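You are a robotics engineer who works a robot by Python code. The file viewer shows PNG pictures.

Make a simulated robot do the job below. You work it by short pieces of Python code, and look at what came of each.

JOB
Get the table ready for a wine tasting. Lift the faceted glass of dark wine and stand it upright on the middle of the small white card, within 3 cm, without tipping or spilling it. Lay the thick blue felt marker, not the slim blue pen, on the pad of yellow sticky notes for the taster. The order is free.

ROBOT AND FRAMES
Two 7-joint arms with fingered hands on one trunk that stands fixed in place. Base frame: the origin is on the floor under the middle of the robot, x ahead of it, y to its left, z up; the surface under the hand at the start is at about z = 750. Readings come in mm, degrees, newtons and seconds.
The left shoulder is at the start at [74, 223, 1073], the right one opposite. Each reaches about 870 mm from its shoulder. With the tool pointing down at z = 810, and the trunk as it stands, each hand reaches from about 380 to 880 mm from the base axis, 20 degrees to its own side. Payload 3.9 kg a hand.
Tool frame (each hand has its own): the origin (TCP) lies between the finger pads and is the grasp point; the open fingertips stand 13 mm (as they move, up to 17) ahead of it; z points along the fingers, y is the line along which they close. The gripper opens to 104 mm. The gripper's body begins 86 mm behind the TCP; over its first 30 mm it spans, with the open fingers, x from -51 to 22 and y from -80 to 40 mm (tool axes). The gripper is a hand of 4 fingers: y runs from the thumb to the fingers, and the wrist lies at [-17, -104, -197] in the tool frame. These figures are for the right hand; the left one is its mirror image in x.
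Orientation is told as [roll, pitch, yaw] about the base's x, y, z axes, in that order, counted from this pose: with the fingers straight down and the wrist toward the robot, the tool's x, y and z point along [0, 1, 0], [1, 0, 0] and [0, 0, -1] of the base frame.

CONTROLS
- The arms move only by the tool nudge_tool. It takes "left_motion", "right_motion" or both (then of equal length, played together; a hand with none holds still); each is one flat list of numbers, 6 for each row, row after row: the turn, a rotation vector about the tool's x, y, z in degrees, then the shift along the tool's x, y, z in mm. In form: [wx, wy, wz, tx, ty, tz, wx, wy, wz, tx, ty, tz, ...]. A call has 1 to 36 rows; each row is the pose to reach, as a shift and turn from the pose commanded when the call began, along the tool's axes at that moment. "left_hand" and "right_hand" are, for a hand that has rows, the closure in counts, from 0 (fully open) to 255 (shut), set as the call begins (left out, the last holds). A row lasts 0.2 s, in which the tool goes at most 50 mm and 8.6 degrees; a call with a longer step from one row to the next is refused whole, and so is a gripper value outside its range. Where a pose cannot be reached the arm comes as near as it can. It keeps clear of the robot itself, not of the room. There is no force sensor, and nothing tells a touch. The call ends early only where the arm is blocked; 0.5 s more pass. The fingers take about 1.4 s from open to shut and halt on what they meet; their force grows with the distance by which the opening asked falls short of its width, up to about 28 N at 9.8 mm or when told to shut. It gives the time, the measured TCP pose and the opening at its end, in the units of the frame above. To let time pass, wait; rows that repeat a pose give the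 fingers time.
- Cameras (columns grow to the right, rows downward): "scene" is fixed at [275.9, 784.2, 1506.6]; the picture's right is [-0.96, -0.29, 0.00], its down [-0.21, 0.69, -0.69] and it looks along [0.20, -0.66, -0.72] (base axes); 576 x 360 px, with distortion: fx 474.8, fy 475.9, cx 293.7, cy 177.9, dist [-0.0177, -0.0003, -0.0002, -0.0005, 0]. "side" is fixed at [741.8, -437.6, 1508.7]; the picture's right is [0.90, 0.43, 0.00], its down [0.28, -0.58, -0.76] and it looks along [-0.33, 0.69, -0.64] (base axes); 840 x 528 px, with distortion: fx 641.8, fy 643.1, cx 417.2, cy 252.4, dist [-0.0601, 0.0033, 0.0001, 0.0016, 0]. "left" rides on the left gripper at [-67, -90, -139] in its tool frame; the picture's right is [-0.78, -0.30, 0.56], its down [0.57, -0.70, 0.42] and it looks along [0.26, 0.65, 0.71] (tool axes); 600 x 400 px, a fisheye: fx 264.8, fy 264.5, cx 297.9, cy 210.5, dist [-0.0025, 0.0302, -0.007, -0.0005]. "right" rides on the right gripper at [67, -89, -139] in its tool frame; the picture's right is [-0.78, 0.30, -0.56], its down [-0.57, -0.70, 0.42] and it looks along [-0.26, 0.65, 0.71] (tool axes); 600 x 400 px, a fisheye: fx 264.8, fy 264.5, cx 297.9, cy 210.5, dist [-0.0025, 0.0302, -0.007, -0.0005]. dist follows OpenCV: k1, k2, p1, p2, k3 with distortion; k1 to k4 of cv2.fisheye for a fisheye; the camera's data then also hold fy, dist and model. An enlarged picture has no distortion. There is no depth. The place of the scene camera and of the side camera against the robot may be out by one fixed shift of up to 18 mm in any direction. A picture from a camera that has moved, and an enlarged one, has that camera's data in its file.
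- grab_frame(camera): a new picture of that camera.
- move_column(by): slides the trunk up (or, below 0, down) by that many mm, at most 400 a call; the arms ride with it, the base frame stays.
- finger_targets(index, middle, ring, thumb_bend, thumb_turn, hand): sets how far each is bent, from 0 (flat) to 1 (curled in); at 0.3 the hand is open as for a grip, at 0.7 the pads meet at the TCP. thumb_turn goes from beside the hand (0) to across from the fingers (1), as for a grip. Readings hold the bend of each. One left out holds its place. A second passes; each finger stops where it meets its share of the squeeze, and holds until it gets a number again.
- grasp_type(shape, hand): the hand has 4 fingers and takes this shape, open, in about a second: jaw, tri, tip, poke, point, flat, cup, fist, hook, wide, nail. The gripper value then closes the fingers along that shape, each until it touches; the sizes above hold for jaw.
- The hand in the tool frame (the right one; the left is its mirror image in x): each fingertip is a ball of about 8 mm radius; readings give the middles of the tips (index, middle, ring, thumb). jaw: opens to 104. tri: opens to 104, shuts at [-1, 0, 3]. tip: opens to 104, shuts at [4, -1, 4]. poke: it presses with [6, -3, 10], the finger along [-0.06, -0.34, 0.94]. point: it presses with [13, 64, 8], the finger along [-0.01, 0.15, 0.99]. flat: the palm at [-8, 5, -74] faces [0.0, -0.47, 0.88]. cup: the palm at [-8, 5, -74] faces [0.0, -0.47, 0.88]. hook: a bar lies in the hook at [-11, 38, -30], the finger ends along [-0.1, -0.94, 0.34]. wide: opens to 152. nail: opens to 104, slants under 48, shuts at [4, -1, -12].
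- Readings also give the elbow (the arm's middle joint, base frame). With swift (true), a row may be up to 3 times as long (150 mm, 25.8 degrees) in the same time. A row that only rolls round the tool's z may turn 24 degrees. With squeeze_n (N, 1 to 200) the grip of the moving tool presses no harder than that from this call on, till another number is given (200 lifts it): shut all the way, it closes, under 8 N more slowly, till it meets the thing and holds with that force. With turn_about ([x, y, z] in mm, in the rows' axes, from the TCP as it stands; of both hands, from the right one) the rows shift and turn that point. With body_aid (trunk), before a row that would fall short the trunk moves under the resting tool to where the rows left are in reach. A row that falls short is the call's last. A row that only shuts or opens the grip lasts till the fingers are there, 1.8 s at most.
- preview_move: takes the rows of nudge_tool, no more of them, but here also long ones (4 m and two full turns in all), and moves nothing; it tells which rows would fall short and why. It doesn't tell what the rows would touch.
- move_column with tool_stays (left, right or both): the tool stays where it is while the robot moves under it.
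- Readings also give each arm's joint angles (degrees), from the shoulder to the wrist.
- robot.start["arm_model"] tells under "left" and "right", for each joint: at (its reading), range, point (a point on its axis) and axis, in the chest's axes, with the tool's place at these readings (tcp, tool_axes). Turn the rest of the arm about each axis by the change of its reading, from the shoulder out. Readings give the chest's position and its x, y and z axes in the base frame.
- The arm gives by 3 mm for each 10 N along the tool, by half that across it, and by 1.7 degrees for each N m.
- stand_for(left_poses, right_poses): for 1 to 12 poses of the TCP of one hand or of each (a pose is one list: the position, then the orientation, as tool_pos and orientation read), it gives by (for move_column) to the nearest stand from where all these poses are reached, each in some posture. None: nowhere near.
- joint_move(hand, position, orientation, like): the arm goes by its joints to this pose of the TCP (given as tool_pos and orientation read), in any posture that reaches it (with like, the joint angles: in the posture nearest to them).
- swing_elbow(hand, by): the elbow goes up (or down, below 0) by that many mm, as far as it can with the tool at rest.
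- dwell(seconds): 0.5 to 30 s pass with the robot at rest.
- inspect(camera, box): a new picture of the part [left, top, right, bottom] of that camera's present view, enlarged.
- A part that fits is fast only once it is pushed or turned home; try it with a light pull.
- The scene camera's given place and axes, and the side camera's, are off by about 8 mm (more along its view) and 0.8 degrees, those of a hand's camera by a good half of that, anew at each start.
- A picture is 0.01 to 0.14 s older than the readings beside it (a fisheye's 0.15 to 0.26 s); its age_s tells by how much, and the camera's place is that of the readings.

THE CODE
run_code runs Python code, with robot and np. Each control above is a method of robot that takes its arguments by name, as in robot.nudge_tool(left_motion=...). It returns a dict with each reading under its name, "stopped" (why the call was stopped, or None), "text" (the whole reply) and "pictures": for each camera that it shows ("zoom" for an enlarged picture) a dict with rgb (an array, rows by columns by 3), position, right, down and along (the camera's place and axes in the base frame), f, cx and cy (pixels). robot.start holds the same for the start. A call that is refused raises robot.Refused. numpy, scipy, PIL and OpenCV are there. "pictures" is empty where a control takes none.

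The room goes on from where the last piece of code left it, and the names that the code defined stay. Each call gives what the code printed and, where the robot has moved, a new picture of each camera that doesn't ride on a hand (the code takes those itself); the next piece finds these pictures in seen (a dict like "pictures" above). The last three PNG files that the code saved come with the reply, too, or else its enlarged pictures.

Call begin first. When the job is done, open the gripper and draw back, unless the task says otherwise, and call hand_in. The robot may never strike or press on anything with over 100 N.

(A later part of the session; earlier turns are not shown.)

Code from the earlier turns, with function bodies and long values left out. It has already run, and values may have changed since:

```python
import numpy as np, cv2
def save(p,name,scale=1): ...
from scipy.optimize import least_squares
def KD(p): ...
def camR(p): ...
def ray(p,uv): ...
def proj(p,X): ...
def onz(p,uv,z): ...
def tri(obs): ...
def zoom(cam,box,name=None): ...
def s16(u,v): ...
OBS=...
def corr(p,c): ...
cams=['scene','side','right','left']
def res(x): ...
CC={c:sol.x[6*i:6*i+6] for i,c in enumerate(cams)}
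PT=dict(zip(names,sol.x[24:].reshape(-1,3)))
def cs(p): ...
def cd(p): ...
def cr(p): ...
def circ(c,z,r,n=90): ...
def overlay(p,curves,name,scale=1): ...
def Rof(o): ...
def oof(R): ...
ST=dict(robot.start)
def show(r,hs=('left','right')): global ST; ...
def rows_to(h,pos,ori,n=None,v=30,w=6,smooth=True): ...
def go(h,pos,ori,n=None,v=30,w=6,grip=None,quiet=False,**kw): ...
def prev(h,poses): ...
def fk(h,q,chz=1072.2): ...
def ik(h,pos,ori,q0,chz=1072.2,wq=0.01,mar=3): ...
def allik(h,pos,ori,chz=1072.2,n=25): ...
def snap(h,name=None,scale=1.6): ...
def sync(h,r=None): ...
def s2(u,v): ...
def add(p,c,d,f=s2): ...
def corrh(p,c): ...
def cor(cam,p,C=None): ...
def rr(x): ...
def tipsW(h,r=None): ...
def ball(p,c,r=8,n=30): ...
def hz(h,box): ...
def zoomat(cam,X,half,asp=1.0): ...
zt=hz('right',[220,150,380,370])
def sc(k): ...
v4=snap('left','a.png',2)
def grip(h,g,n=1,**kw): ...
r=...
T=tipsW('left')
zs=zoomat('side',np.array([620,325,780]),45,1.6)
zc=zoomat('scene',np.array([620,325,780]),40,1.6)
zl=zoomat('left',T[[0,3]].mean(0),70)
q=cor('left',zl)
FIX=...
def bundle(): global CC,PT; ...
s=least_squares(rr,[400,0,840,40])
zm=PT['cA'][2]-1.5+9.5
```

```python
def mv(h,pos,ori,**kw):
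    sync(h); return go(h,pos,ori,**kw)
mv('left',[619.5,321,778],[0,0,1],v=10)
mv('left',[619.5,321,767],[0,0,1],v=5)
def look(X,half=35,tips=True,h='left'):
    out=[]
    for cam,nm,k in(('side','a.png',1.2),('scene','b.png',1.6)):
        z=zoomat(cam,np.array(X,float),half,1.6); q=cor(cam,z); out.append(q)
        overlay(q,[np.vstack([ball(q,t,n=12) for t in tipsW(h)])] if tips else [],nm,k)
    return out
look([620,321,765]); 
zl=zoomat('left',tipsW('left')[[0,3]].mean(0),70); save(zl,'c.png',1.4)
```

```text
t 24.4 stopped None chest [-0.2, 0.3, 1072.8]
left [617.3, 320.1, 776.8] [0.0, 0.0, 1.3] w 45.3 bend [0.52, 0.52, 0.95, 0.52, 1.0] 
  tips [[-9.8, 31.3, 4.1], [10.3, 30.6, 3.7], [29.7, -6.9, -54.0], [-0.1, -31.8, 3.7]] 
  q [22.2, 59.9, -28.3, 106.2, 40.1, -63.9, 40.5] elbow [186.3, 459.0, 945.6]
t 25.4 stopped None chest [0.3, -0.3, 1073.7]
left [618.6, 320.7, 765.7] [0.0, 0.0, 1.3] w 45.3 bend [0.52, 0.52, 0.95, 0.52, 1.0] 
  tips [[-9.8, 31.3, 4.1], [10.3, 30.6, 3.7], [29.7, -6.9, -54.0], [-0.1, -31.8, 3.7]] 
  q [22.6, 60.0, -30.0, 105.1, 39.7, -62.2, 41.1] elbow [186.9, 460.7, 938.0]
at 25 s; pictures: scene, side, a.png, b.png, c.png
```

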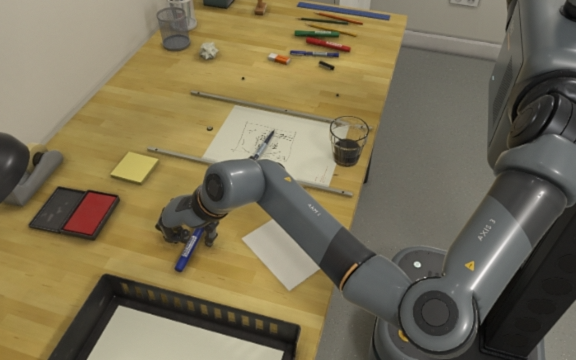

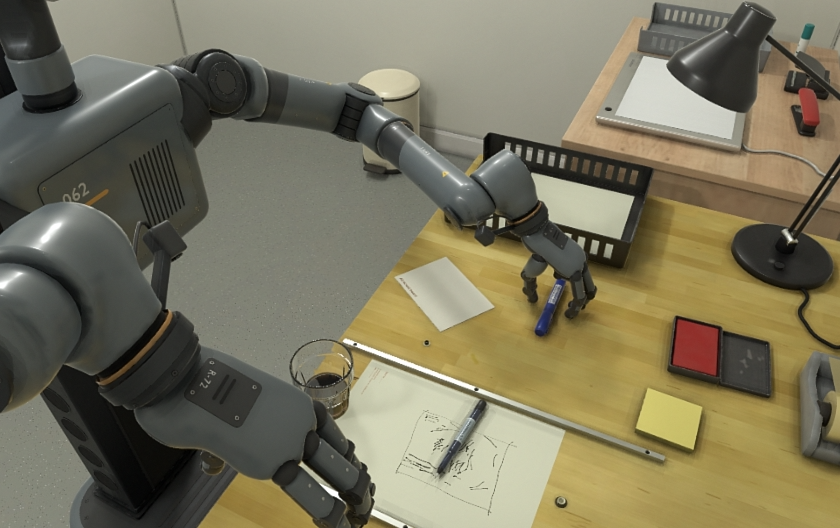

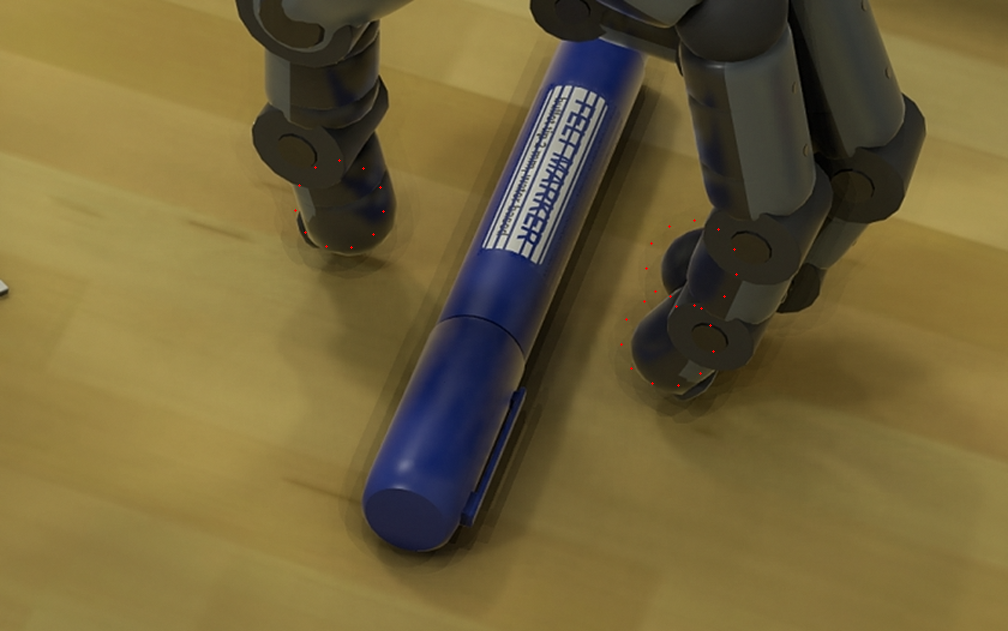

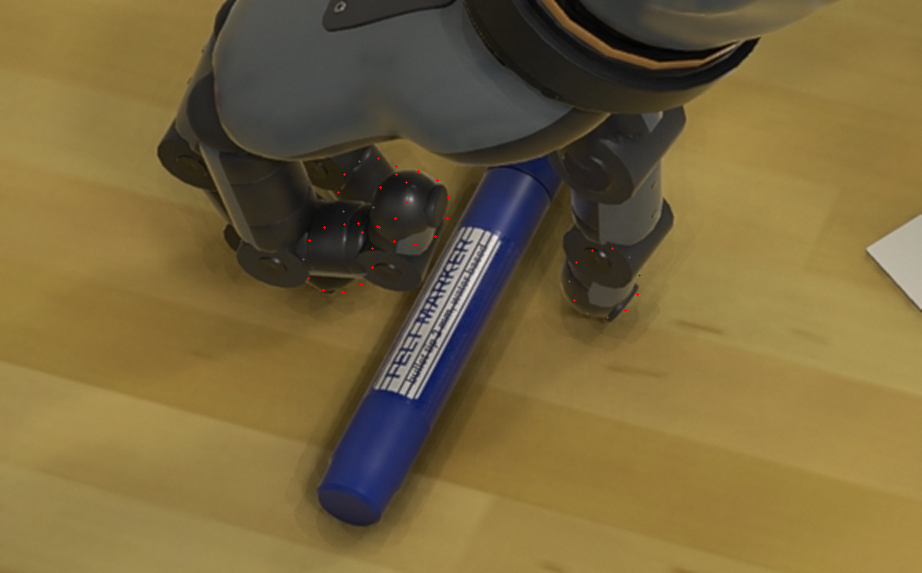

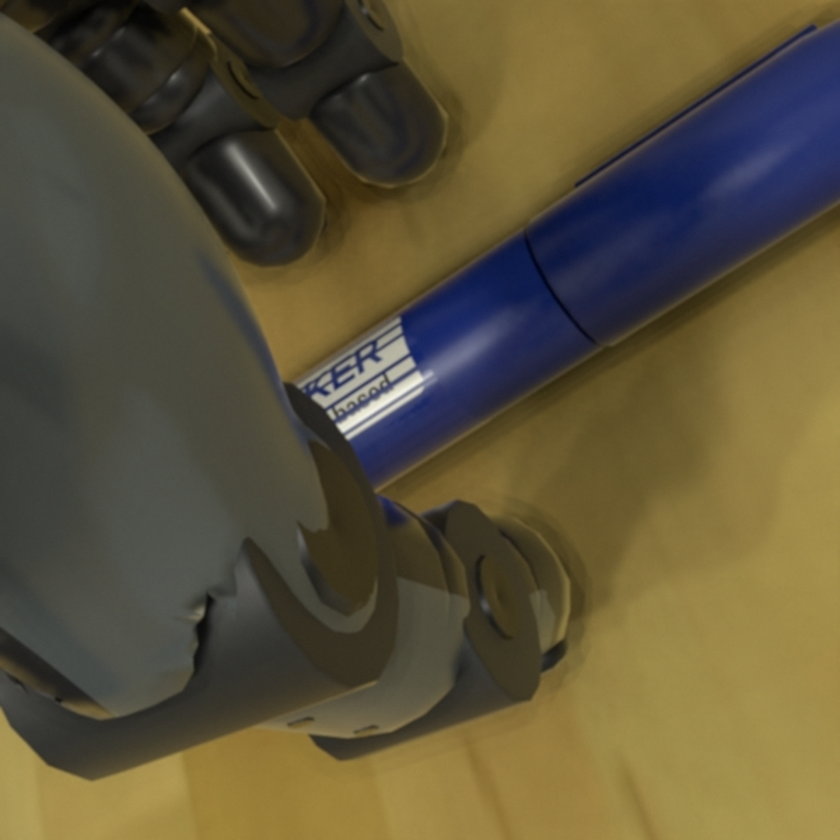

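```python
def rel(h,d,n=3,drot=None,grip=None,**kw):
    Ra=Rof(ST[h+'_orientation']); t=Ra.T@np.array(d,float)
    rv=np.zeros(3) if drot is None else Ra.T@np.array(drot,float)
    s=(1-np.cos(np.pi*np.arange(1,n+1)/n))/2
    a={h+'_motion':[float(x) for si in s for x in np.r_[rv*si,t*si]]}
    if grip is not None: a[h+'_hand']=int(grip)
    r=robot.nudge_tool(**a,**kw)
    if r['stopped'] or 'out of reach' in r['text']: print('!!',r['text'])
    show(r,(h,)); sync(h); return r
box=[505,270,615,340]
A=zoom('side',box)
rel('left',[0,0,-1.5]); B=zoom('side',box)
rel('left',[0,0,-1.5]); C=zoom('side',box,'a.png')
def shift(A,B,c,hw=30):
    a=cv2.cvtColor(A['rgb'],cv2.COLOR_RGB2GRAY); b=cv2.cvtColor(B['rgb'],cv2.COLOR_RGB2GRAY)
    u,v=int(c[0]),int(c[1]); t=a[v-hw:v+hw,u-hw:u+hw]; m=25
    R=cv2.matchTemplate(b[v-hw-m:v+hw+m,u-hw-m:u+hw+m],t,cv2.TM_CCOEFF_NORMED); _,mx,_,l=cv2.minMaxLoc(R); return (l[0]-m,l[1]-m,round(mx,2))
for t in tipsW('left')[[0,3]]:
    c=proj(cor('side',A),t+[0,0,12]); print(c,shift(A,B,c),shift(B,C,c))
print('px per mm',proj(cor('side',A),t-[0,0,1])-proj(cor('side',A),t))
zl=zoomat('left',tipsW('left')[[0,3]].mean(0),70); save(zl,'c.png',1.4)
```

```text
t 26.2 stopped None chest [0.4, -0.4, 1073.8]
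left [619.2, 319.1, 764.8] [0.0, 0.0, 0.7] w 45.3 bend [0.52, 0.52, 0.95, 0.52, 1.0] 
  tips [[-9.8, 31.3, 4.1], [10.3, 30.6, 3.7], [29.7, -6.9, -54.0], [-0.1, -31.8, 3.7]] 
  q [22.6, 60.0, -30.0, 104.9, 39.9, -61.9, 40.5] elbow [186.9, 460.7, 938.0]
t 26.9 stopped None chest [0.4, -0.4, 1073.8]
left [620.7, 319.2, 763.8] [0.0, 0.0, 0.7] w 45.3 bend [0.52, 0.52, 0.95, 0.52, 1.0] 
  tips [[-9.8, 31.3, 4.1], [10.3, 30.6, 3.7], [29.7, -6.9, -54.0], [-0.1, -31.8, 3.7]] 
  q [22.6, 59.9, -30.1, 104.8, 39.8, -61.8, 40.4] elbow [186.8, 457.4, 942.0]
[495.  296.5] (1, 5, 0.99) (0, 3, 0.99)
[218.9 179.9] (2, 3, 0.99) (0, 3, 0.99)
px per mm [-0.5  3.3]
at 27 s; pictures: scene, side, a.png, c.png
```

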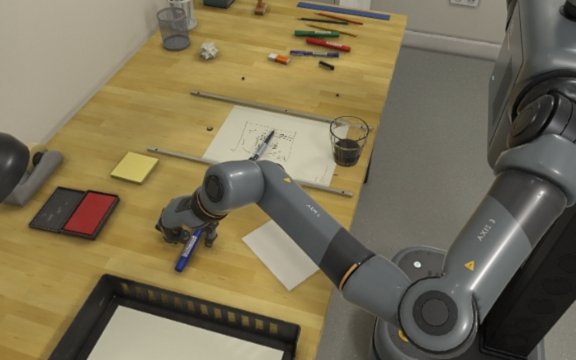

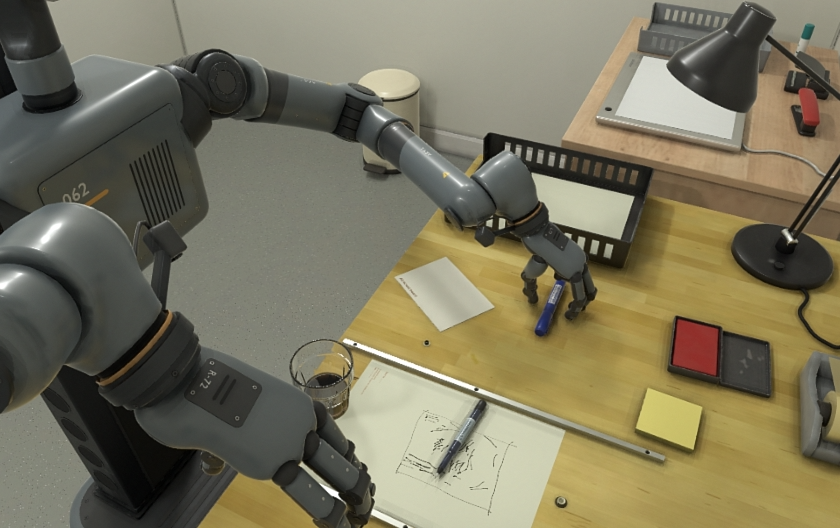

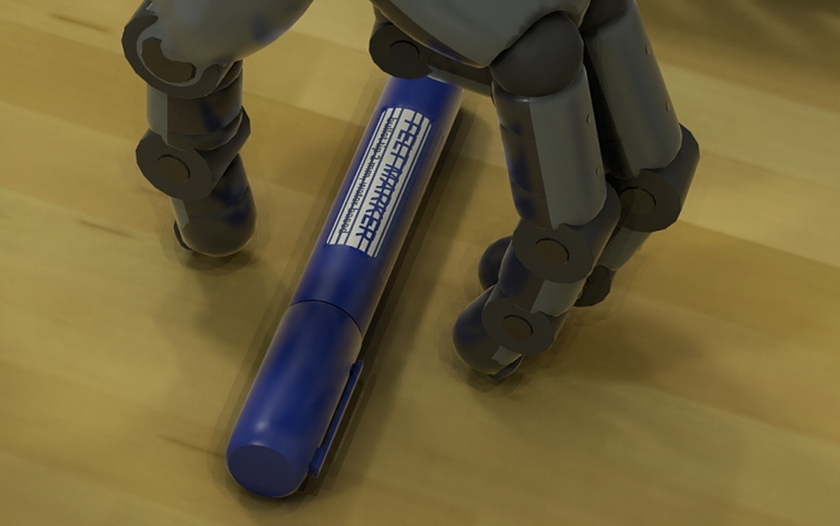

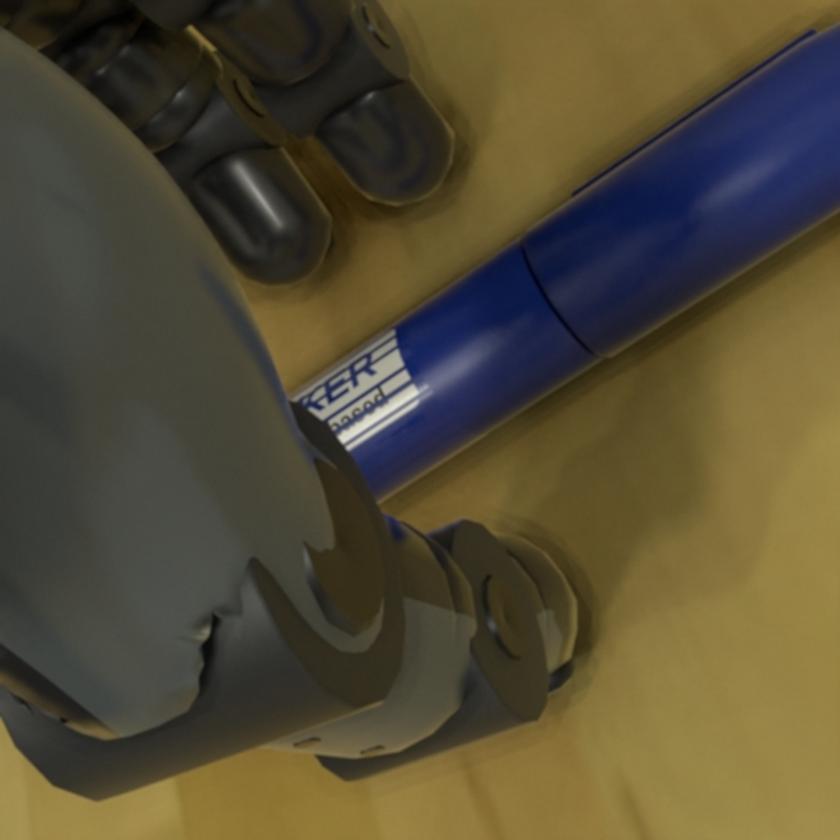

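```python
rel('left',[0,0,-1.5]); D=zoom('side',box,'a.png')
for t in tipsW('left')[[0,3]]:
    c=proj(cor('side',A),t+[0,0,12]); print(c,shift(C,D,c))
print(shift(C,D,(540,60)))
```

```text
t 27.6 stopped None chest [0.2, -0.5, 1073.8]
left [620.8, 319.9, 762.4] [0.0, 0.0, 0.7] w 45.9 bend [0.52, 0.52, 0.95, 0.52, 1.0] 
  tips [[-9.8, 31.3, 4.1], [10.3, 30.6, 3.7], [29.7, -6.9, -54.0], [-0.1, -31.8, 3.7]] 
  q [22.5, 59.8, -30.1, 104.6, 39.7, -61.6, 40.4] elbow [187.5, 455.1, 941.7]
[495.4 299.1] (0, 5, 0.99)
[219.6 182.6] (0, 5, 0.99)
(0, 4, 0.98)
at 28 s; pictures: scene, side, a.png
```

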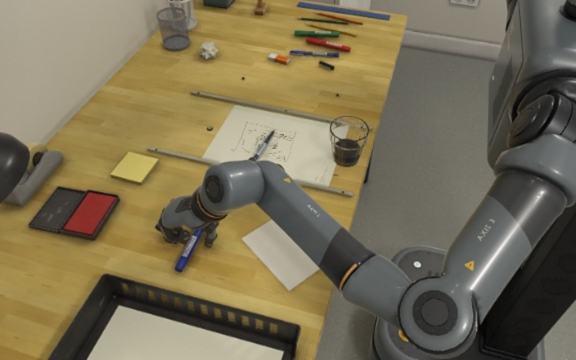

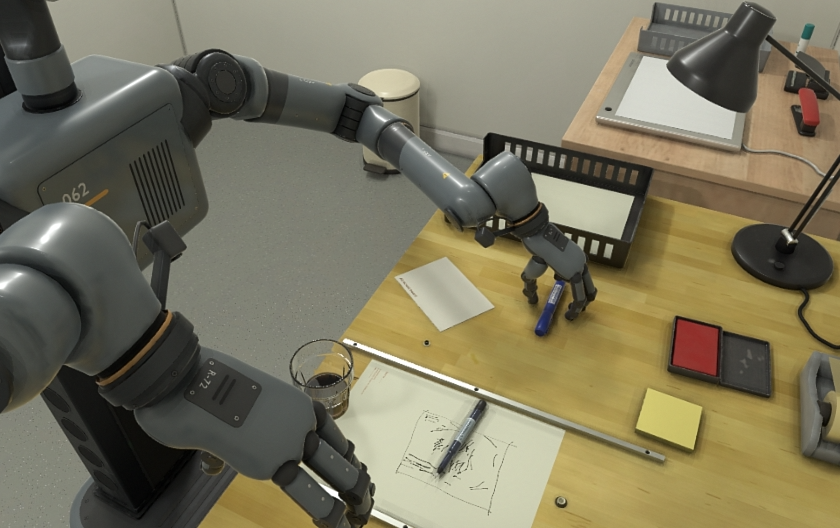

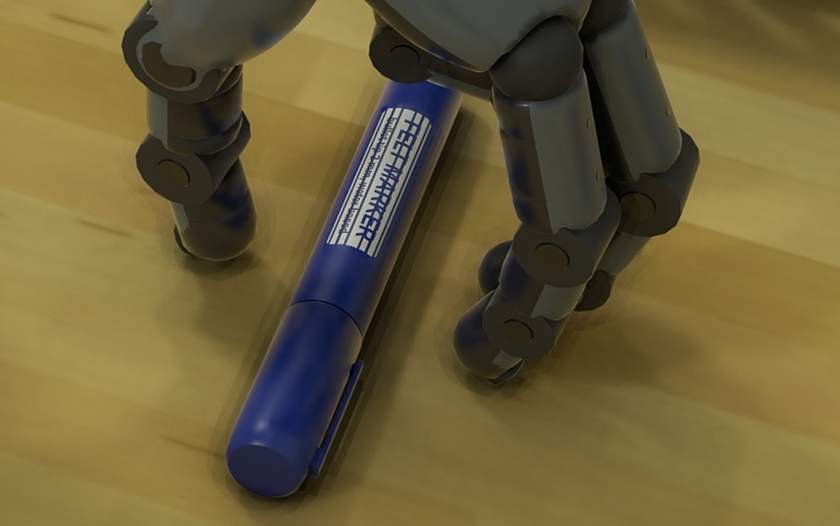

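```python
rel('left',[0,0,-1.5]); E=zoom('side',box,'a.png')
for c in[(490,345),(215,225),(540,60)]: print(c,shift(D,E,c))
```

```text
t 28.6 stopped None chest [-0.0, -0.5, 1073.8]
left [620.5, 320.0, 762.3] [0.0, -0.1, 0.7] w 46.1 bend [0.52, 0.52, 0.95, 0.52, 1.0] 
  tips [[-9.8, 31.3, 4.1], [10.3, 30.6, 3.7], [29.7, -6.9, -54.0], [-0.1, -31.8, 3.7]] 
  q [22.4, 59.8, -30.1, 104.7, 39.6, -61.5, 40.5] elbow [187.5, 455.1, 941.7]
(490, 345) (-1, 0, 0.97)
(215, 225) (-2, 0, 0.98)
(540, 60) (-3, -1, 0.98)
at 29 s; pictures: scene, side, a.png
```

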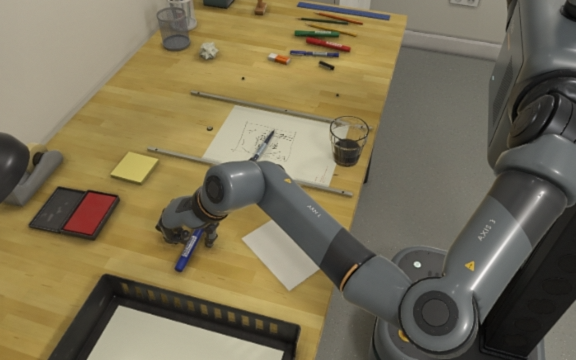

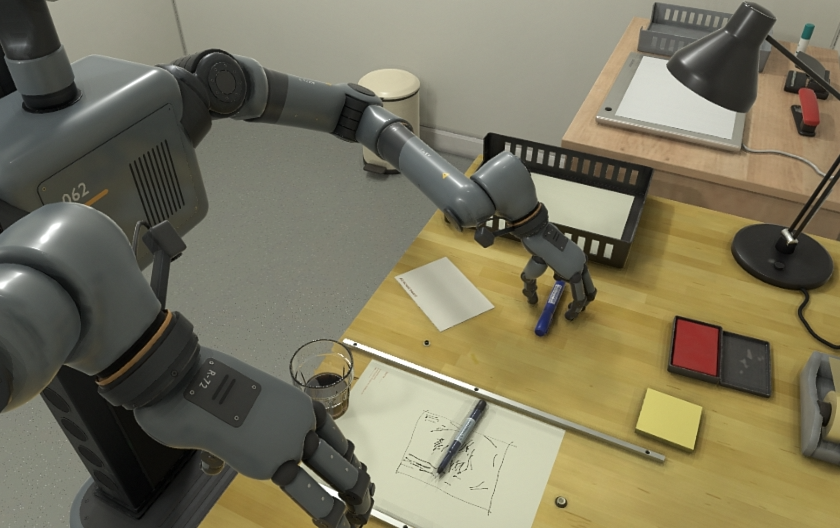

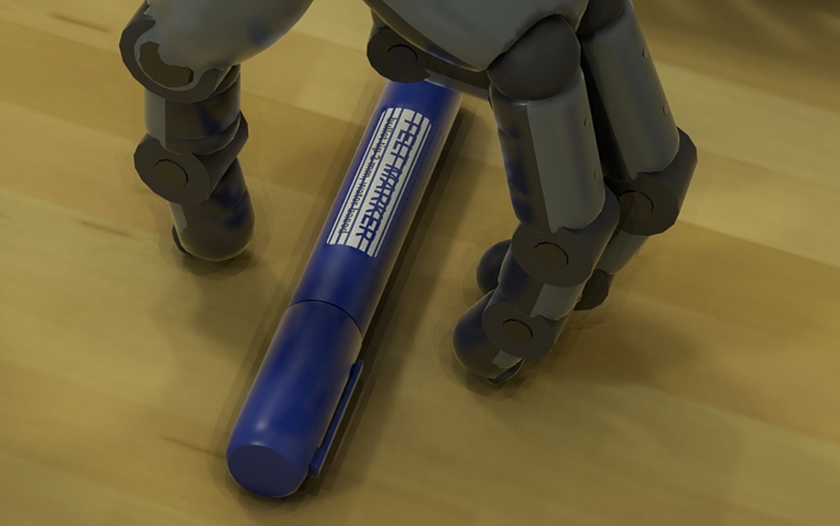

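```python
rel('left',[0,0,2.0])
grip('left',255,n=3,squeeze_n=7)
F=zoom('side',box,'a.png')
zl=zoomat('left',tipsW('left')[[0,3]].mean(0),70); save(zl,'c.png',1.4)
```

```text
t 29.6 stopped None chest [0.3, -0.4, 1073.8]
left [620.5, 320.0, 762.2] [0.0, 0.1, 0.7] w 47.2 bend [0.52, 0.52, 0.95, 0.51, 1.0] 
  tips [[-10.1, 30.3, 3.1], [10.3, 30.6, 3.7], [29.7, -6.9, -54.0], [-0.1, -31.8, 3.7]] 
  q [22.5, 59.8, -30.1, 104.7, 39.7, -61.7, 40.4] elbow [187.5, 455.1, 941.7]
t 30.9 stopped None chest [0.2, -0.5, 1073.8]
left [620.5, 319.8, 762.6] [0.0, 0.1, 0.7] w 19.8 bend [0.64, 0.65, 0.95, 0.61, 1.0] 
  tips [[-7.9, 16.5, 4.2], [11.7, 14.1, 4.4], [29.7, -6.9, -54.0], [0.2, -20.7, 3.1]] 
  q [22.6, 59.8, -30.1, 104.6, 39.8, -61.7, 40.4] elbow [187.5, 455.1, 941.7]
at 31 s; pictures: scene, side, a.png, c.png
```

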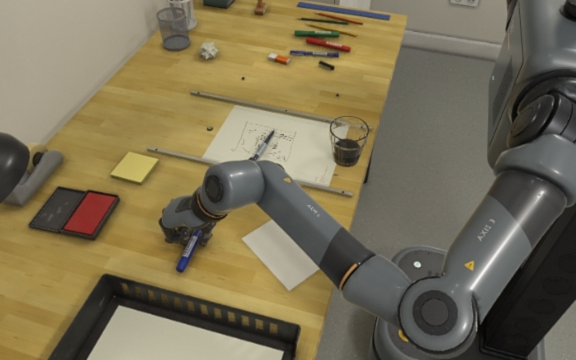

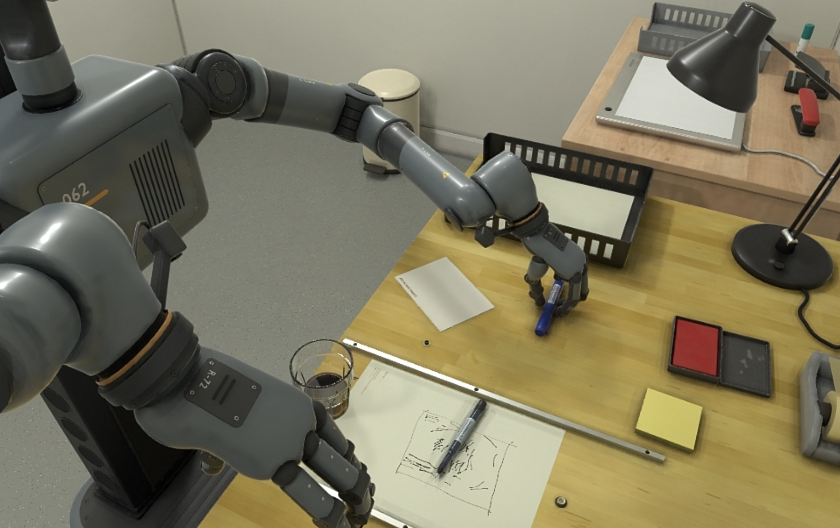

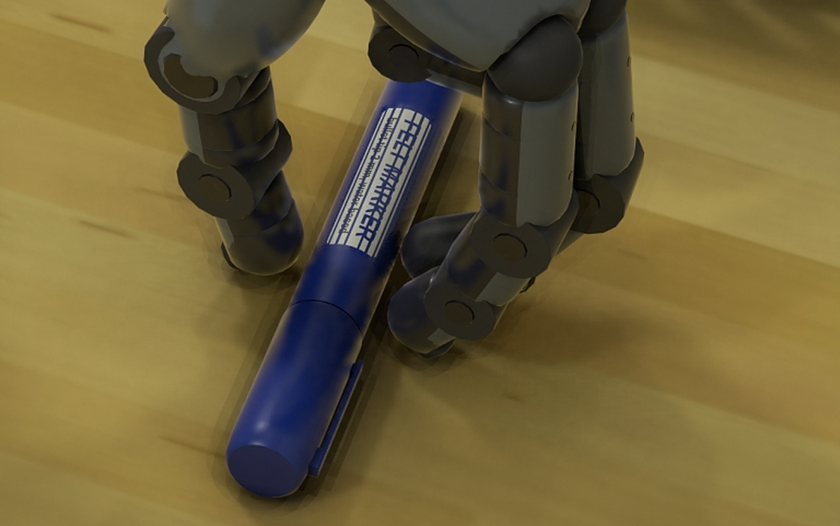

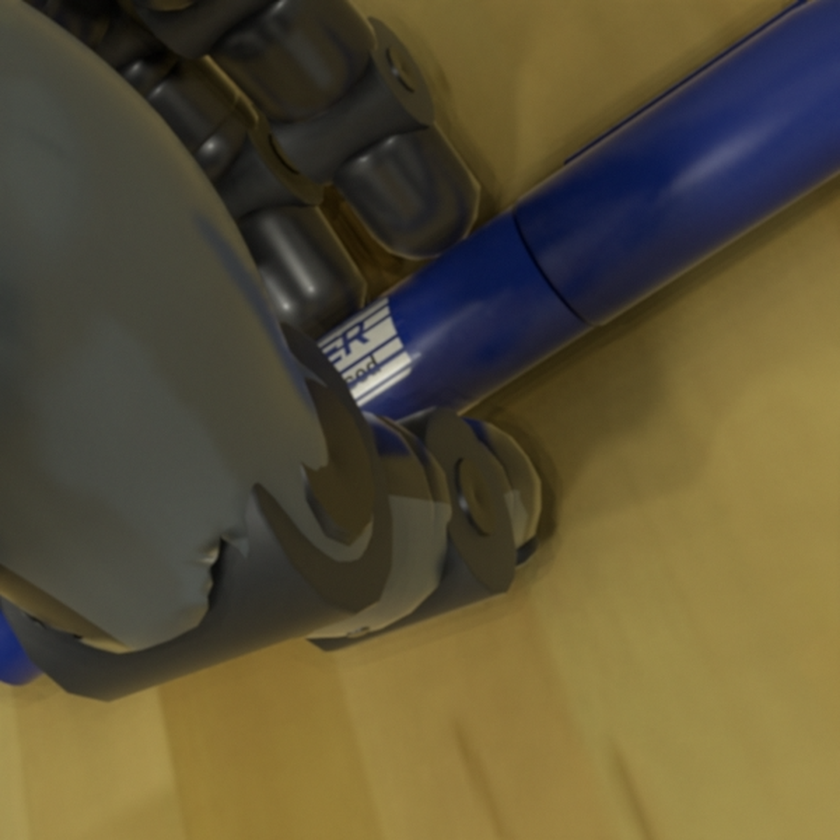

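```python
r=robot.dwell(seconds=1.5); show(r,('left',))
F=zoom('side',box,'a.png')
zgrip=ST['left_tool_pos'][2]
rel('left',[0,0,25],n=6)
F=zoom('side',[505,260,615,330],'b.png')
zl=zoomat('left',tipsW('left')[[0,3]].mean(0),70); save(zl,'c.png',1.4)
```

```text
t 32.5 stopped None chest [0.3, -0.4, 1073.8]
left [620.7, 319.8, 762.5] [0.0, 0.0, 0.7] w 12.9 bend [0.67, 0.67, 1.0, 0.63, 1.0] 
  tips [[-7.9, 12.2, 4.3], [10.7, 11.2, 4.0], [30.1, -6.4, -62.9], [-0.3, -17.1, 3.6]] 
  q [22.5, 59.8, -30.1, 104.7, 39.7, -61.7, 40.4] elbow [187.5, 455.1, 941.7]
t 34.1 stopped None chest [0.4, -0.4, 1073.8]
left [619.6, 319.2, 787.8] [0.0, 0.0, 0.7] w 12.8 bend [0.67, 0.67, 1.0, 0.63, 1.0] 
  tips [[-7.9, 12.2, 4.3], [10.7, 11.2, 4.0], [29.9, -5.1, -64.2], [-0.3, -17.1, 3.6]] 
  q [23.6, 61.2, -28.5, 106.5, 42.1, -64.3, 40.2] elbow [189.8, 463.1, 949.2]
at 34 s; pictures: scene, side, a.png, b.png, c.png
```

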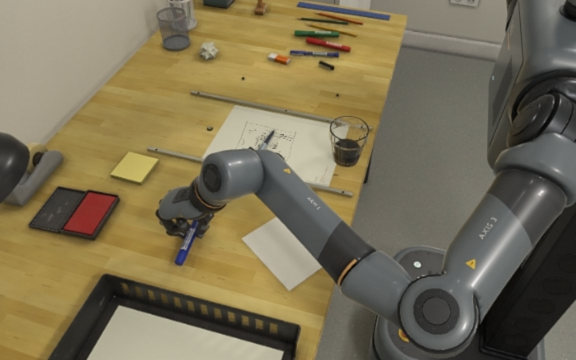

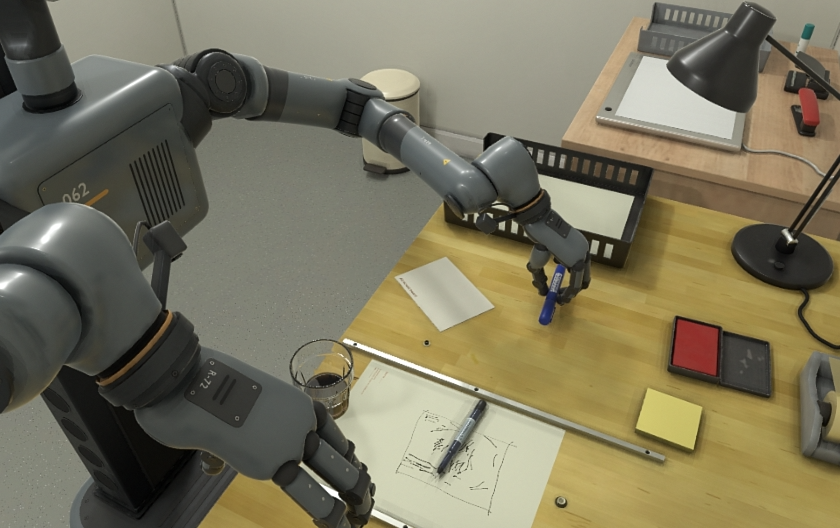

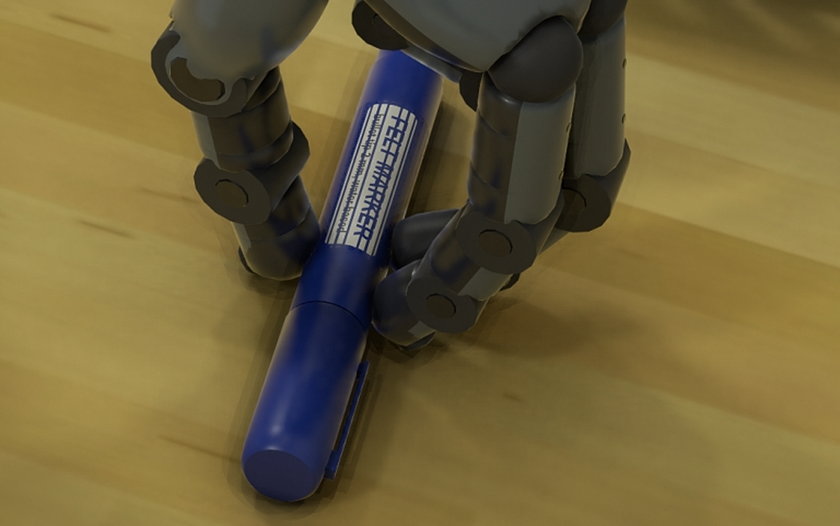

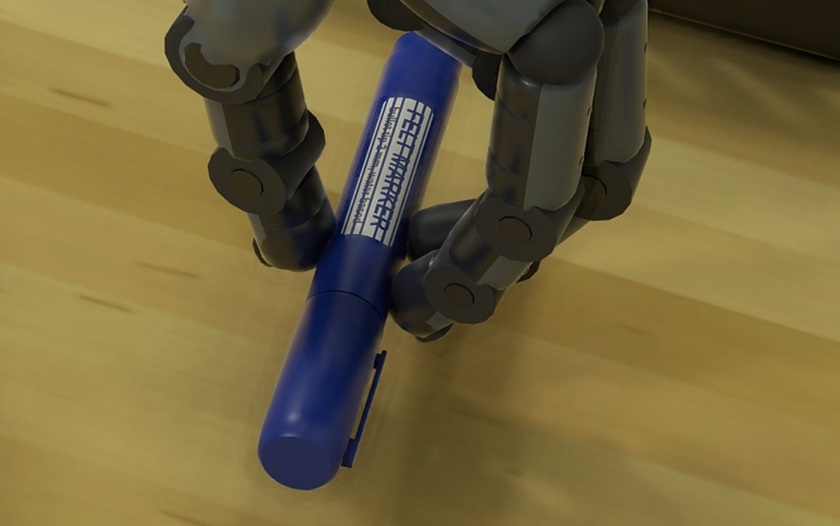

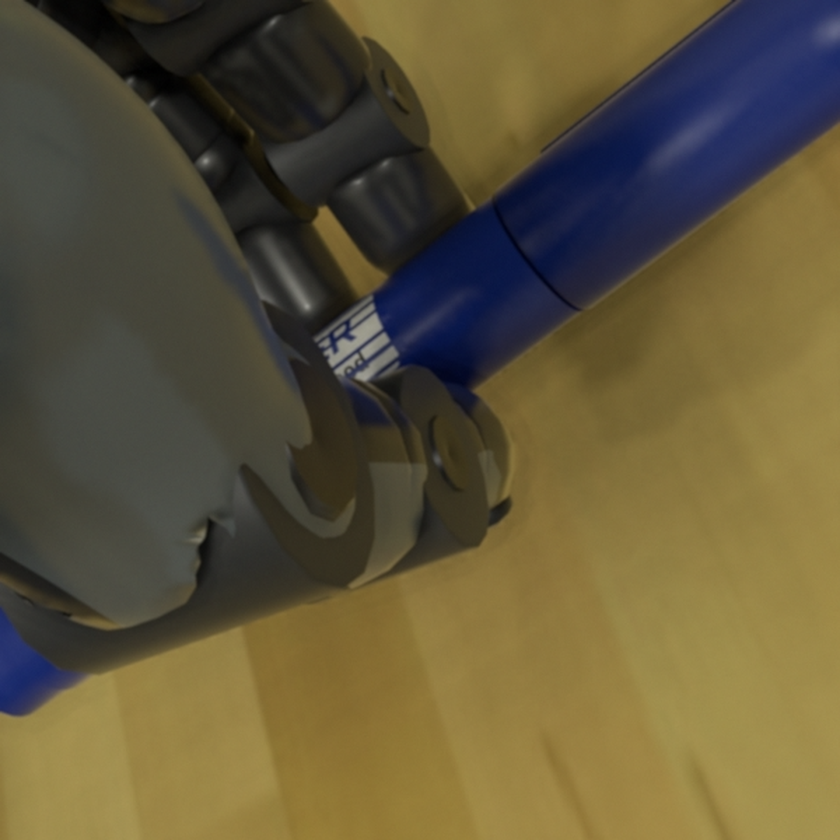

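```python
mv('left',[625,318,835],[0,0,1],v=20)
mv('left',[770,215,835],[0,0,10],v=25)
r=robot.move_column(by=-90,tool_stays='left'); show(r); sync('left'); sync('right')
prev('left',[([832,181,835],[0,0,10]),([832,181,800],[0,0,10]),([832,181,772],[0,0,10])])
prev('left',[([832,181,835],[0,-3,10]),([832,181,800],[0,-3,10]),([832,181,772],[0,-3,10])])
```

```text
t 35.3 stopped None chest [0.4, -0.4, 1073.8]
left [625.2, 316.6, 836.6] [0.1, 0.1, 1.1] w 12.8 bend [0.67, 0.67, 1.0, 0.63, 1.0] 
  tips [[-7.9, 12.2, 4.3], [10.7, 11.2, 4.0], [29.9, -5.1, -64.2], [-0.3, -17.1, 3.6]] 
  q [27.8, 62.7, -26.1, 108.0, 46.2, -70.0, 40.0] elbow [203.7, 461.2, 965.6]
t 38.1 stopped None chest [0.4, -0.4, 1073.8]
left [769.7, 216.2, 834.3] [-0.4, -0.1, 10.0] w 13.0 bend [0.67, 0.68, 1.0, 0.63, 1.0] 
  tips [[-7.9, 12.2, 4.3], [10.7, 11.2, 4.0], [29.3, -3.8, -63.6], [-0.3, -17.1, 3.6]] 
  q [57.2, 35.4, -42.0, 67.9, 35.3, -70.1, 45.7] elbow [337.2, 327.6, 978.9]
t 40.1 stopped None chest [0.0, 0.5, 981.9]
left [771.0, 216.8, 835.1] [-0.4, -0.2, 10.0] w 13.0 bend [0.67, 0.68, 1.0, 0.63, 1.0] 
  tips [[-7.9, 12.2, 4.3], [10.8, 10.0, 3.1], [29.3, -3.8, -63.6], [-0.3, -17.1, 3.6]] 
  q [64.7, 38.2, -39.9, 69.7, 40.5, -78.3, 43.6] elbow [347.2, 328.0, 924.5]
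right [542.0, -250.6, 962.5] [-0.3, 0.0, 10.3] w 103.8 bend [0.3, 0.3, 0.3, 0.3, 0.98] 
  tips [[12.8, 58.6, 3.6], [-10.8, 60.5, 3.9], [-34.9, 60.7, 0.5], [0.0, -59.5, -0.2]] 
  q [70.4, 93.4, -45.9, 104.0, -86.3, 72.4, -158.1] elbow [181.4, -485.2, 1066.6]
every row is in reach
left fingertips at the last pose, as now bent (base frame): [[844.0, 176.0, 767.0], [839.0, 194.0, 769.0], [822.0, 210.0, 836.0], [814.0, 178.0, 769.0]]
every row is in reach
left fingertips at the last pose, as now bent (base frame): [[844.0, 176.0, 768.0], [840.0, 194.0, 769.0], [818.0, 209.0, 835.0], [814.0, 178.0, 768.0]]
at 40 s; pictures: scene, side
```

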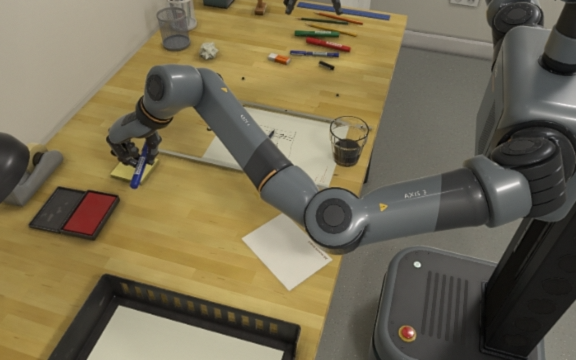

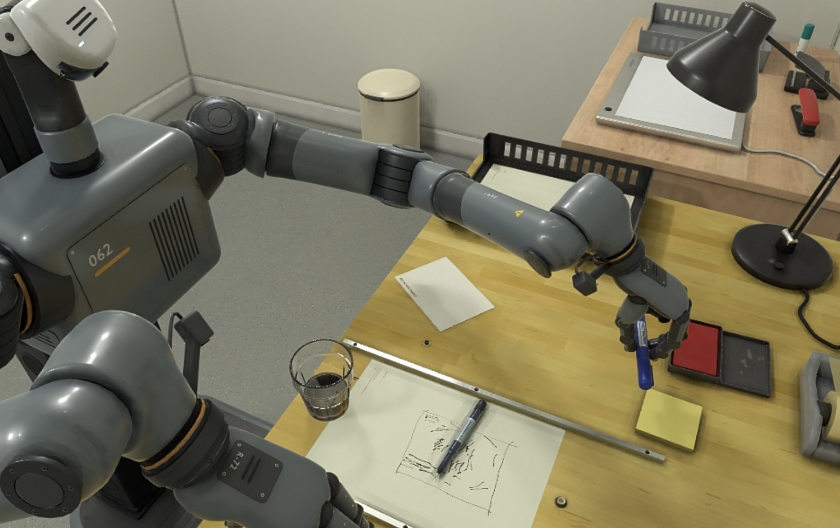

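```python
mv('left',[831,180,820],[0,-2,10],v=15)
mv('left',[831,180,787],[0,-2,10],v=8)
qs=look([830,178,770],half=45,tips=False)
zl=zoomat('left',tipsW('left')[[0,3]].mean(0),110); save(zl,'c.png',1.4)
```

```text
t 42.1 stopped None chest [-0.2, 0.6, 981.9]
left [828.8, 180.6, 820.6] [0.3, -1.7, 10.0] w 12.2 bend [0.67, 0.68, 1.0, 0.63, 1.0] 
  tips [[-7.9, 12.2, 4.3], [11.5, 11.3, 3.6], [29.3, -3.8, -63.6], [0.7, -18.0, 3.5]] 
  q [77.6, 23.6, -46.3, 38.5, 40.9, -65.8, 38.3] elbow [374.4, 239.5, 960.1]
t 43.7 stopped None chest [-0.1, 0.5, 981.9]
left [832.3, 179.5, 787.5] [0.0, -2.3, 10.0] w 11.3 bend [0.67, 0.68, 1.0, 0.64, 1.0] 
  tips [[-7.9, 12.2, 4.3], [10.8, 10.8, 3.6], [29.3, -3.8, -63.6], [-0.2, -16.9, 3.1]] 
  q [74.8, 22.6, -46.8, 37.7, 39.4, -62.0, 39.4] elbow [374.6, 239.9, 945.6]
at 44 s; pictures: scene, side, a.png, b.png, c.png
```

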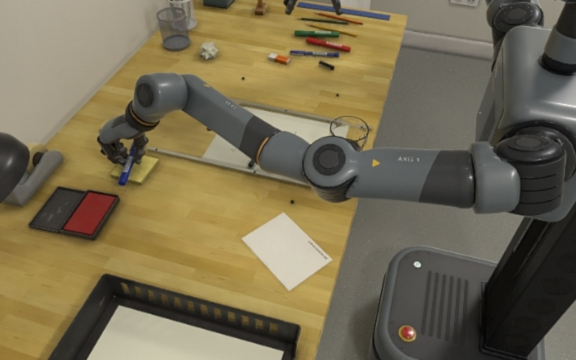

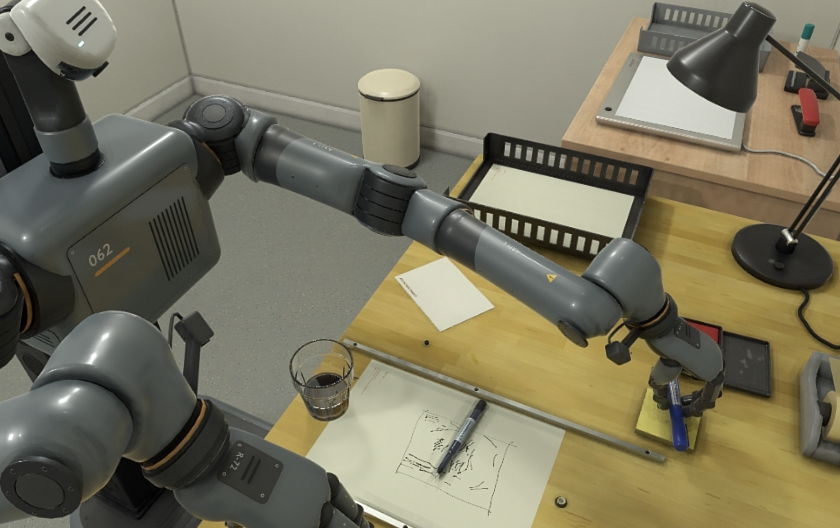

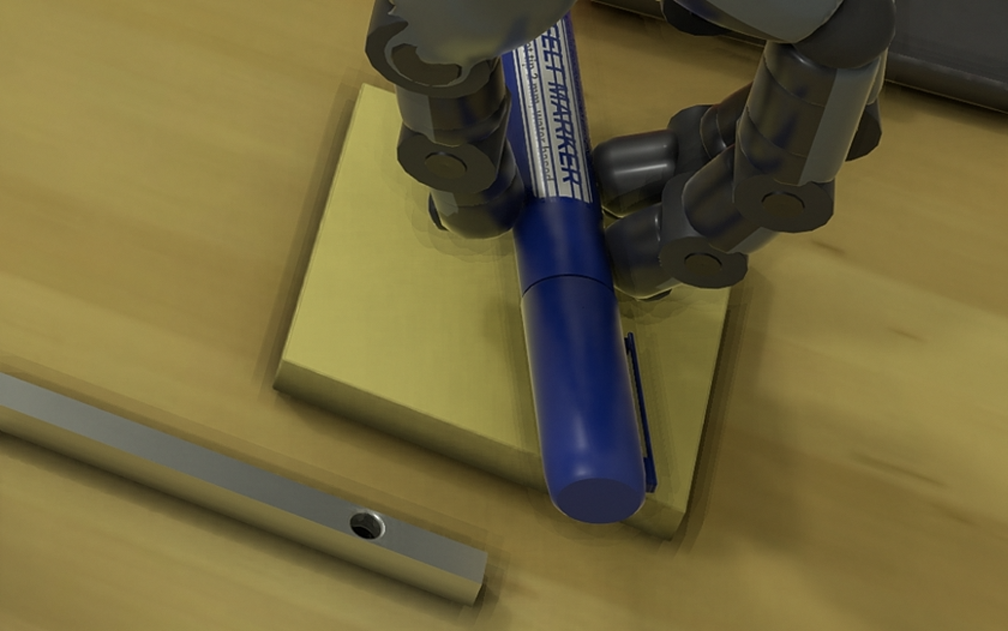

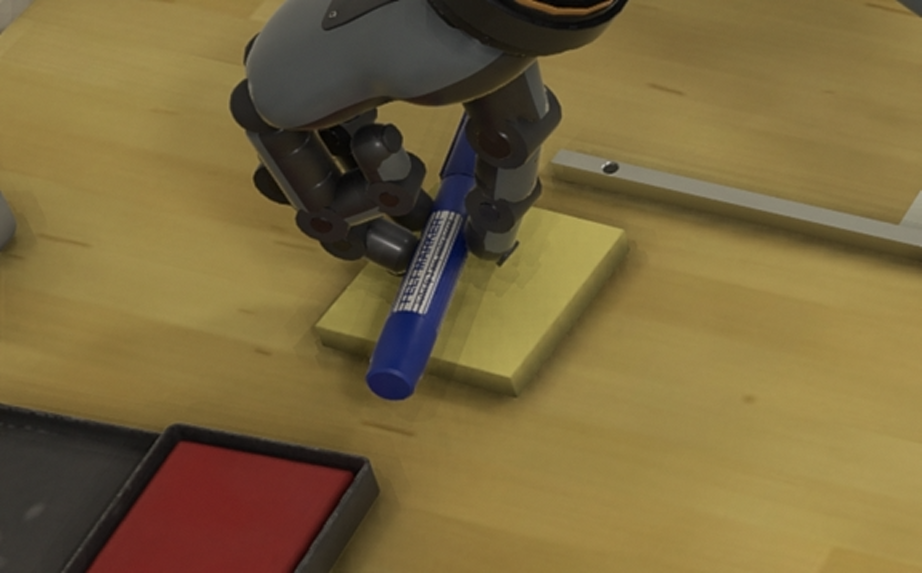

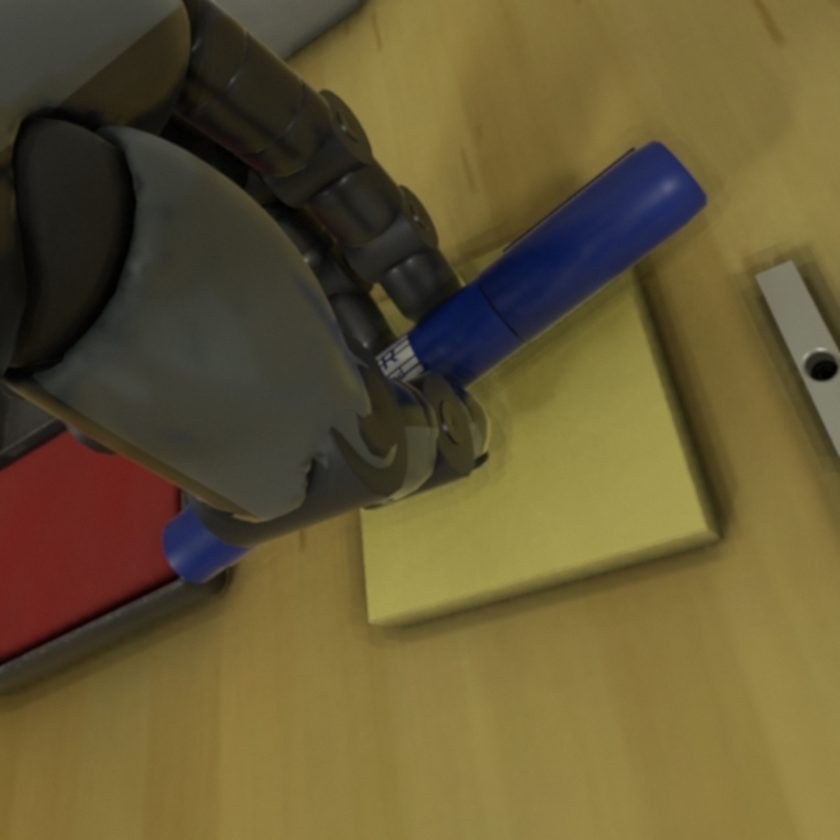

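```python
ql=cor('left',zl)
print(tri([(qs[0],sc(1.2)(597,500)),(ql,sc(1.4)(678,172))]),tri([(qs[1],sc(1.6)(390,384)),(ql,sc(1.4)(180,556))]))
print(tri([(qs[0],sc(1.2)(281,359)),(qs[1],sc(1.6)(626,231)),(ql,sc(1.4)(716,537))]),tri([(qs[0],sc(1.2)(363,84)),(qs[1],sc(1.6)(513,376)),(ql,sc(1.4)(370,622))]))
rel('left',[-1,0.5,-11],n=5)
box=[615,375,745,465]
A=zoom('side',box,'a.png')
```

```text
(array([847.7, 117.1, 780.5]), [1.2, 1.2]) (array([811.2, 249. , 782.7]), [1.1, 1.1])
(array([789.6, 140.2, 758.2]), [1.7, 1.3, 3.0]) (array([792.3, 215.7, 759. ]), [1.1, 0.5, 1.5])
t 45.1 stopped None chest [-0.3, 0.5, 981.9]
left [831.0, 181.3, 775.1] [0.0, -2.2, 10.1] w 13.3 bend [0.67, 0.68, 1.0, 0.63, 1.0] 
  tips [[-7.9, 12.2, 4.3], [11.0, 11.4, 3.2], [29.3, -3.8, -63.6], [-0.2, -16.9, 3.1]] 
  q [73.6, 22.3, -47.0, 37.9, 38.6, -61.1, 40.0] elbow [374.6, 241.4, 937.6]
at 45 s; pictures: scene, side, a.png
```

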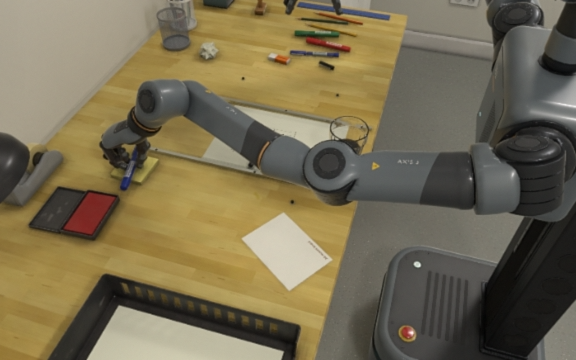

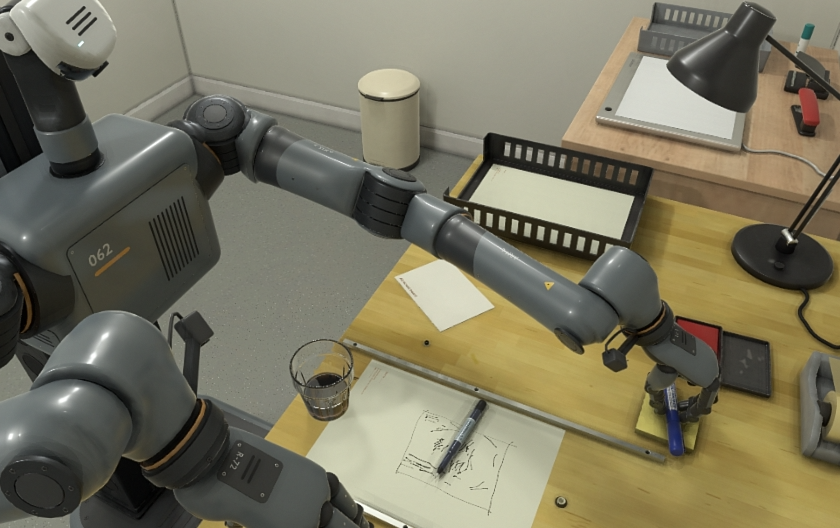

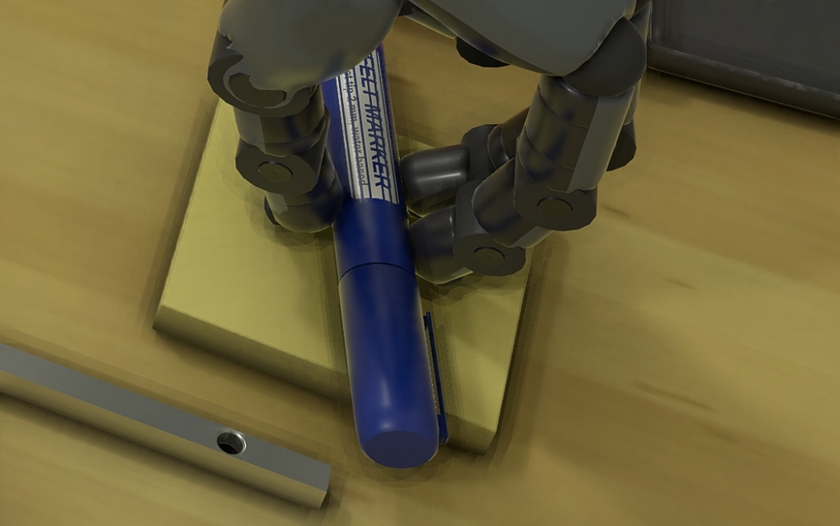

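```python
for i in range(2):
    rel('left',[0,0,-1.7]); B=zoom('side',box,'a.png')
    print([shift(A,B,c,25) for c in[(400,440),(365,170),(275,170),(487,255)]]); A=B
```

```text
t 45.8 stopped None chest [-0.2, 0.5, 981.9]
left [831.4, 181.4, 775.0] [0.0, -2.3, 10.0] w 13.4 bend [0.67, 0.68, 1.0, 0.63, 1.0] 
  tips [[-7.9, 12.2, 4.3], [11.0, 11.4, 3.2], [29.3, -3.8, -63.6], [0.3, -17.3, 3.1]] 
  q [73.7, 22.3, -47.0, 37.7, 38.7, -61.0, 39.9] elbow [374.6, 241.4, 937.6]
[(2, 0, 0.99), (2, 0, 0.95), (2, 0, 0.98), (2, 0, 0.98)]
t 46.5 stopped None chest [-0.8, -0.9, 983.2]
left [831.4, 181.2, 774.8] [0.0, -2.3, 10.0] w 13.3 bend [0.67, 0.68, 1.0, 0.63, 1.0] 
  tips [[-7.9, 12.2, 4.3], [11.0, 11.4, 3.2], [29.3, -3.8, -63.6], [0.9, -17.4, 1.6]] 
  q [73.8, 22.1, -47.0, 37.3, 38.8, -60.7, 39.8] elbow [370.3, 239.5, 937.6]
[(-1, 1, 0.98), (0, 1, 0.98), (0, 1, 0.99), (0, 1, 0.96)]
at 47 s; pictures: scene, side, a.png
```

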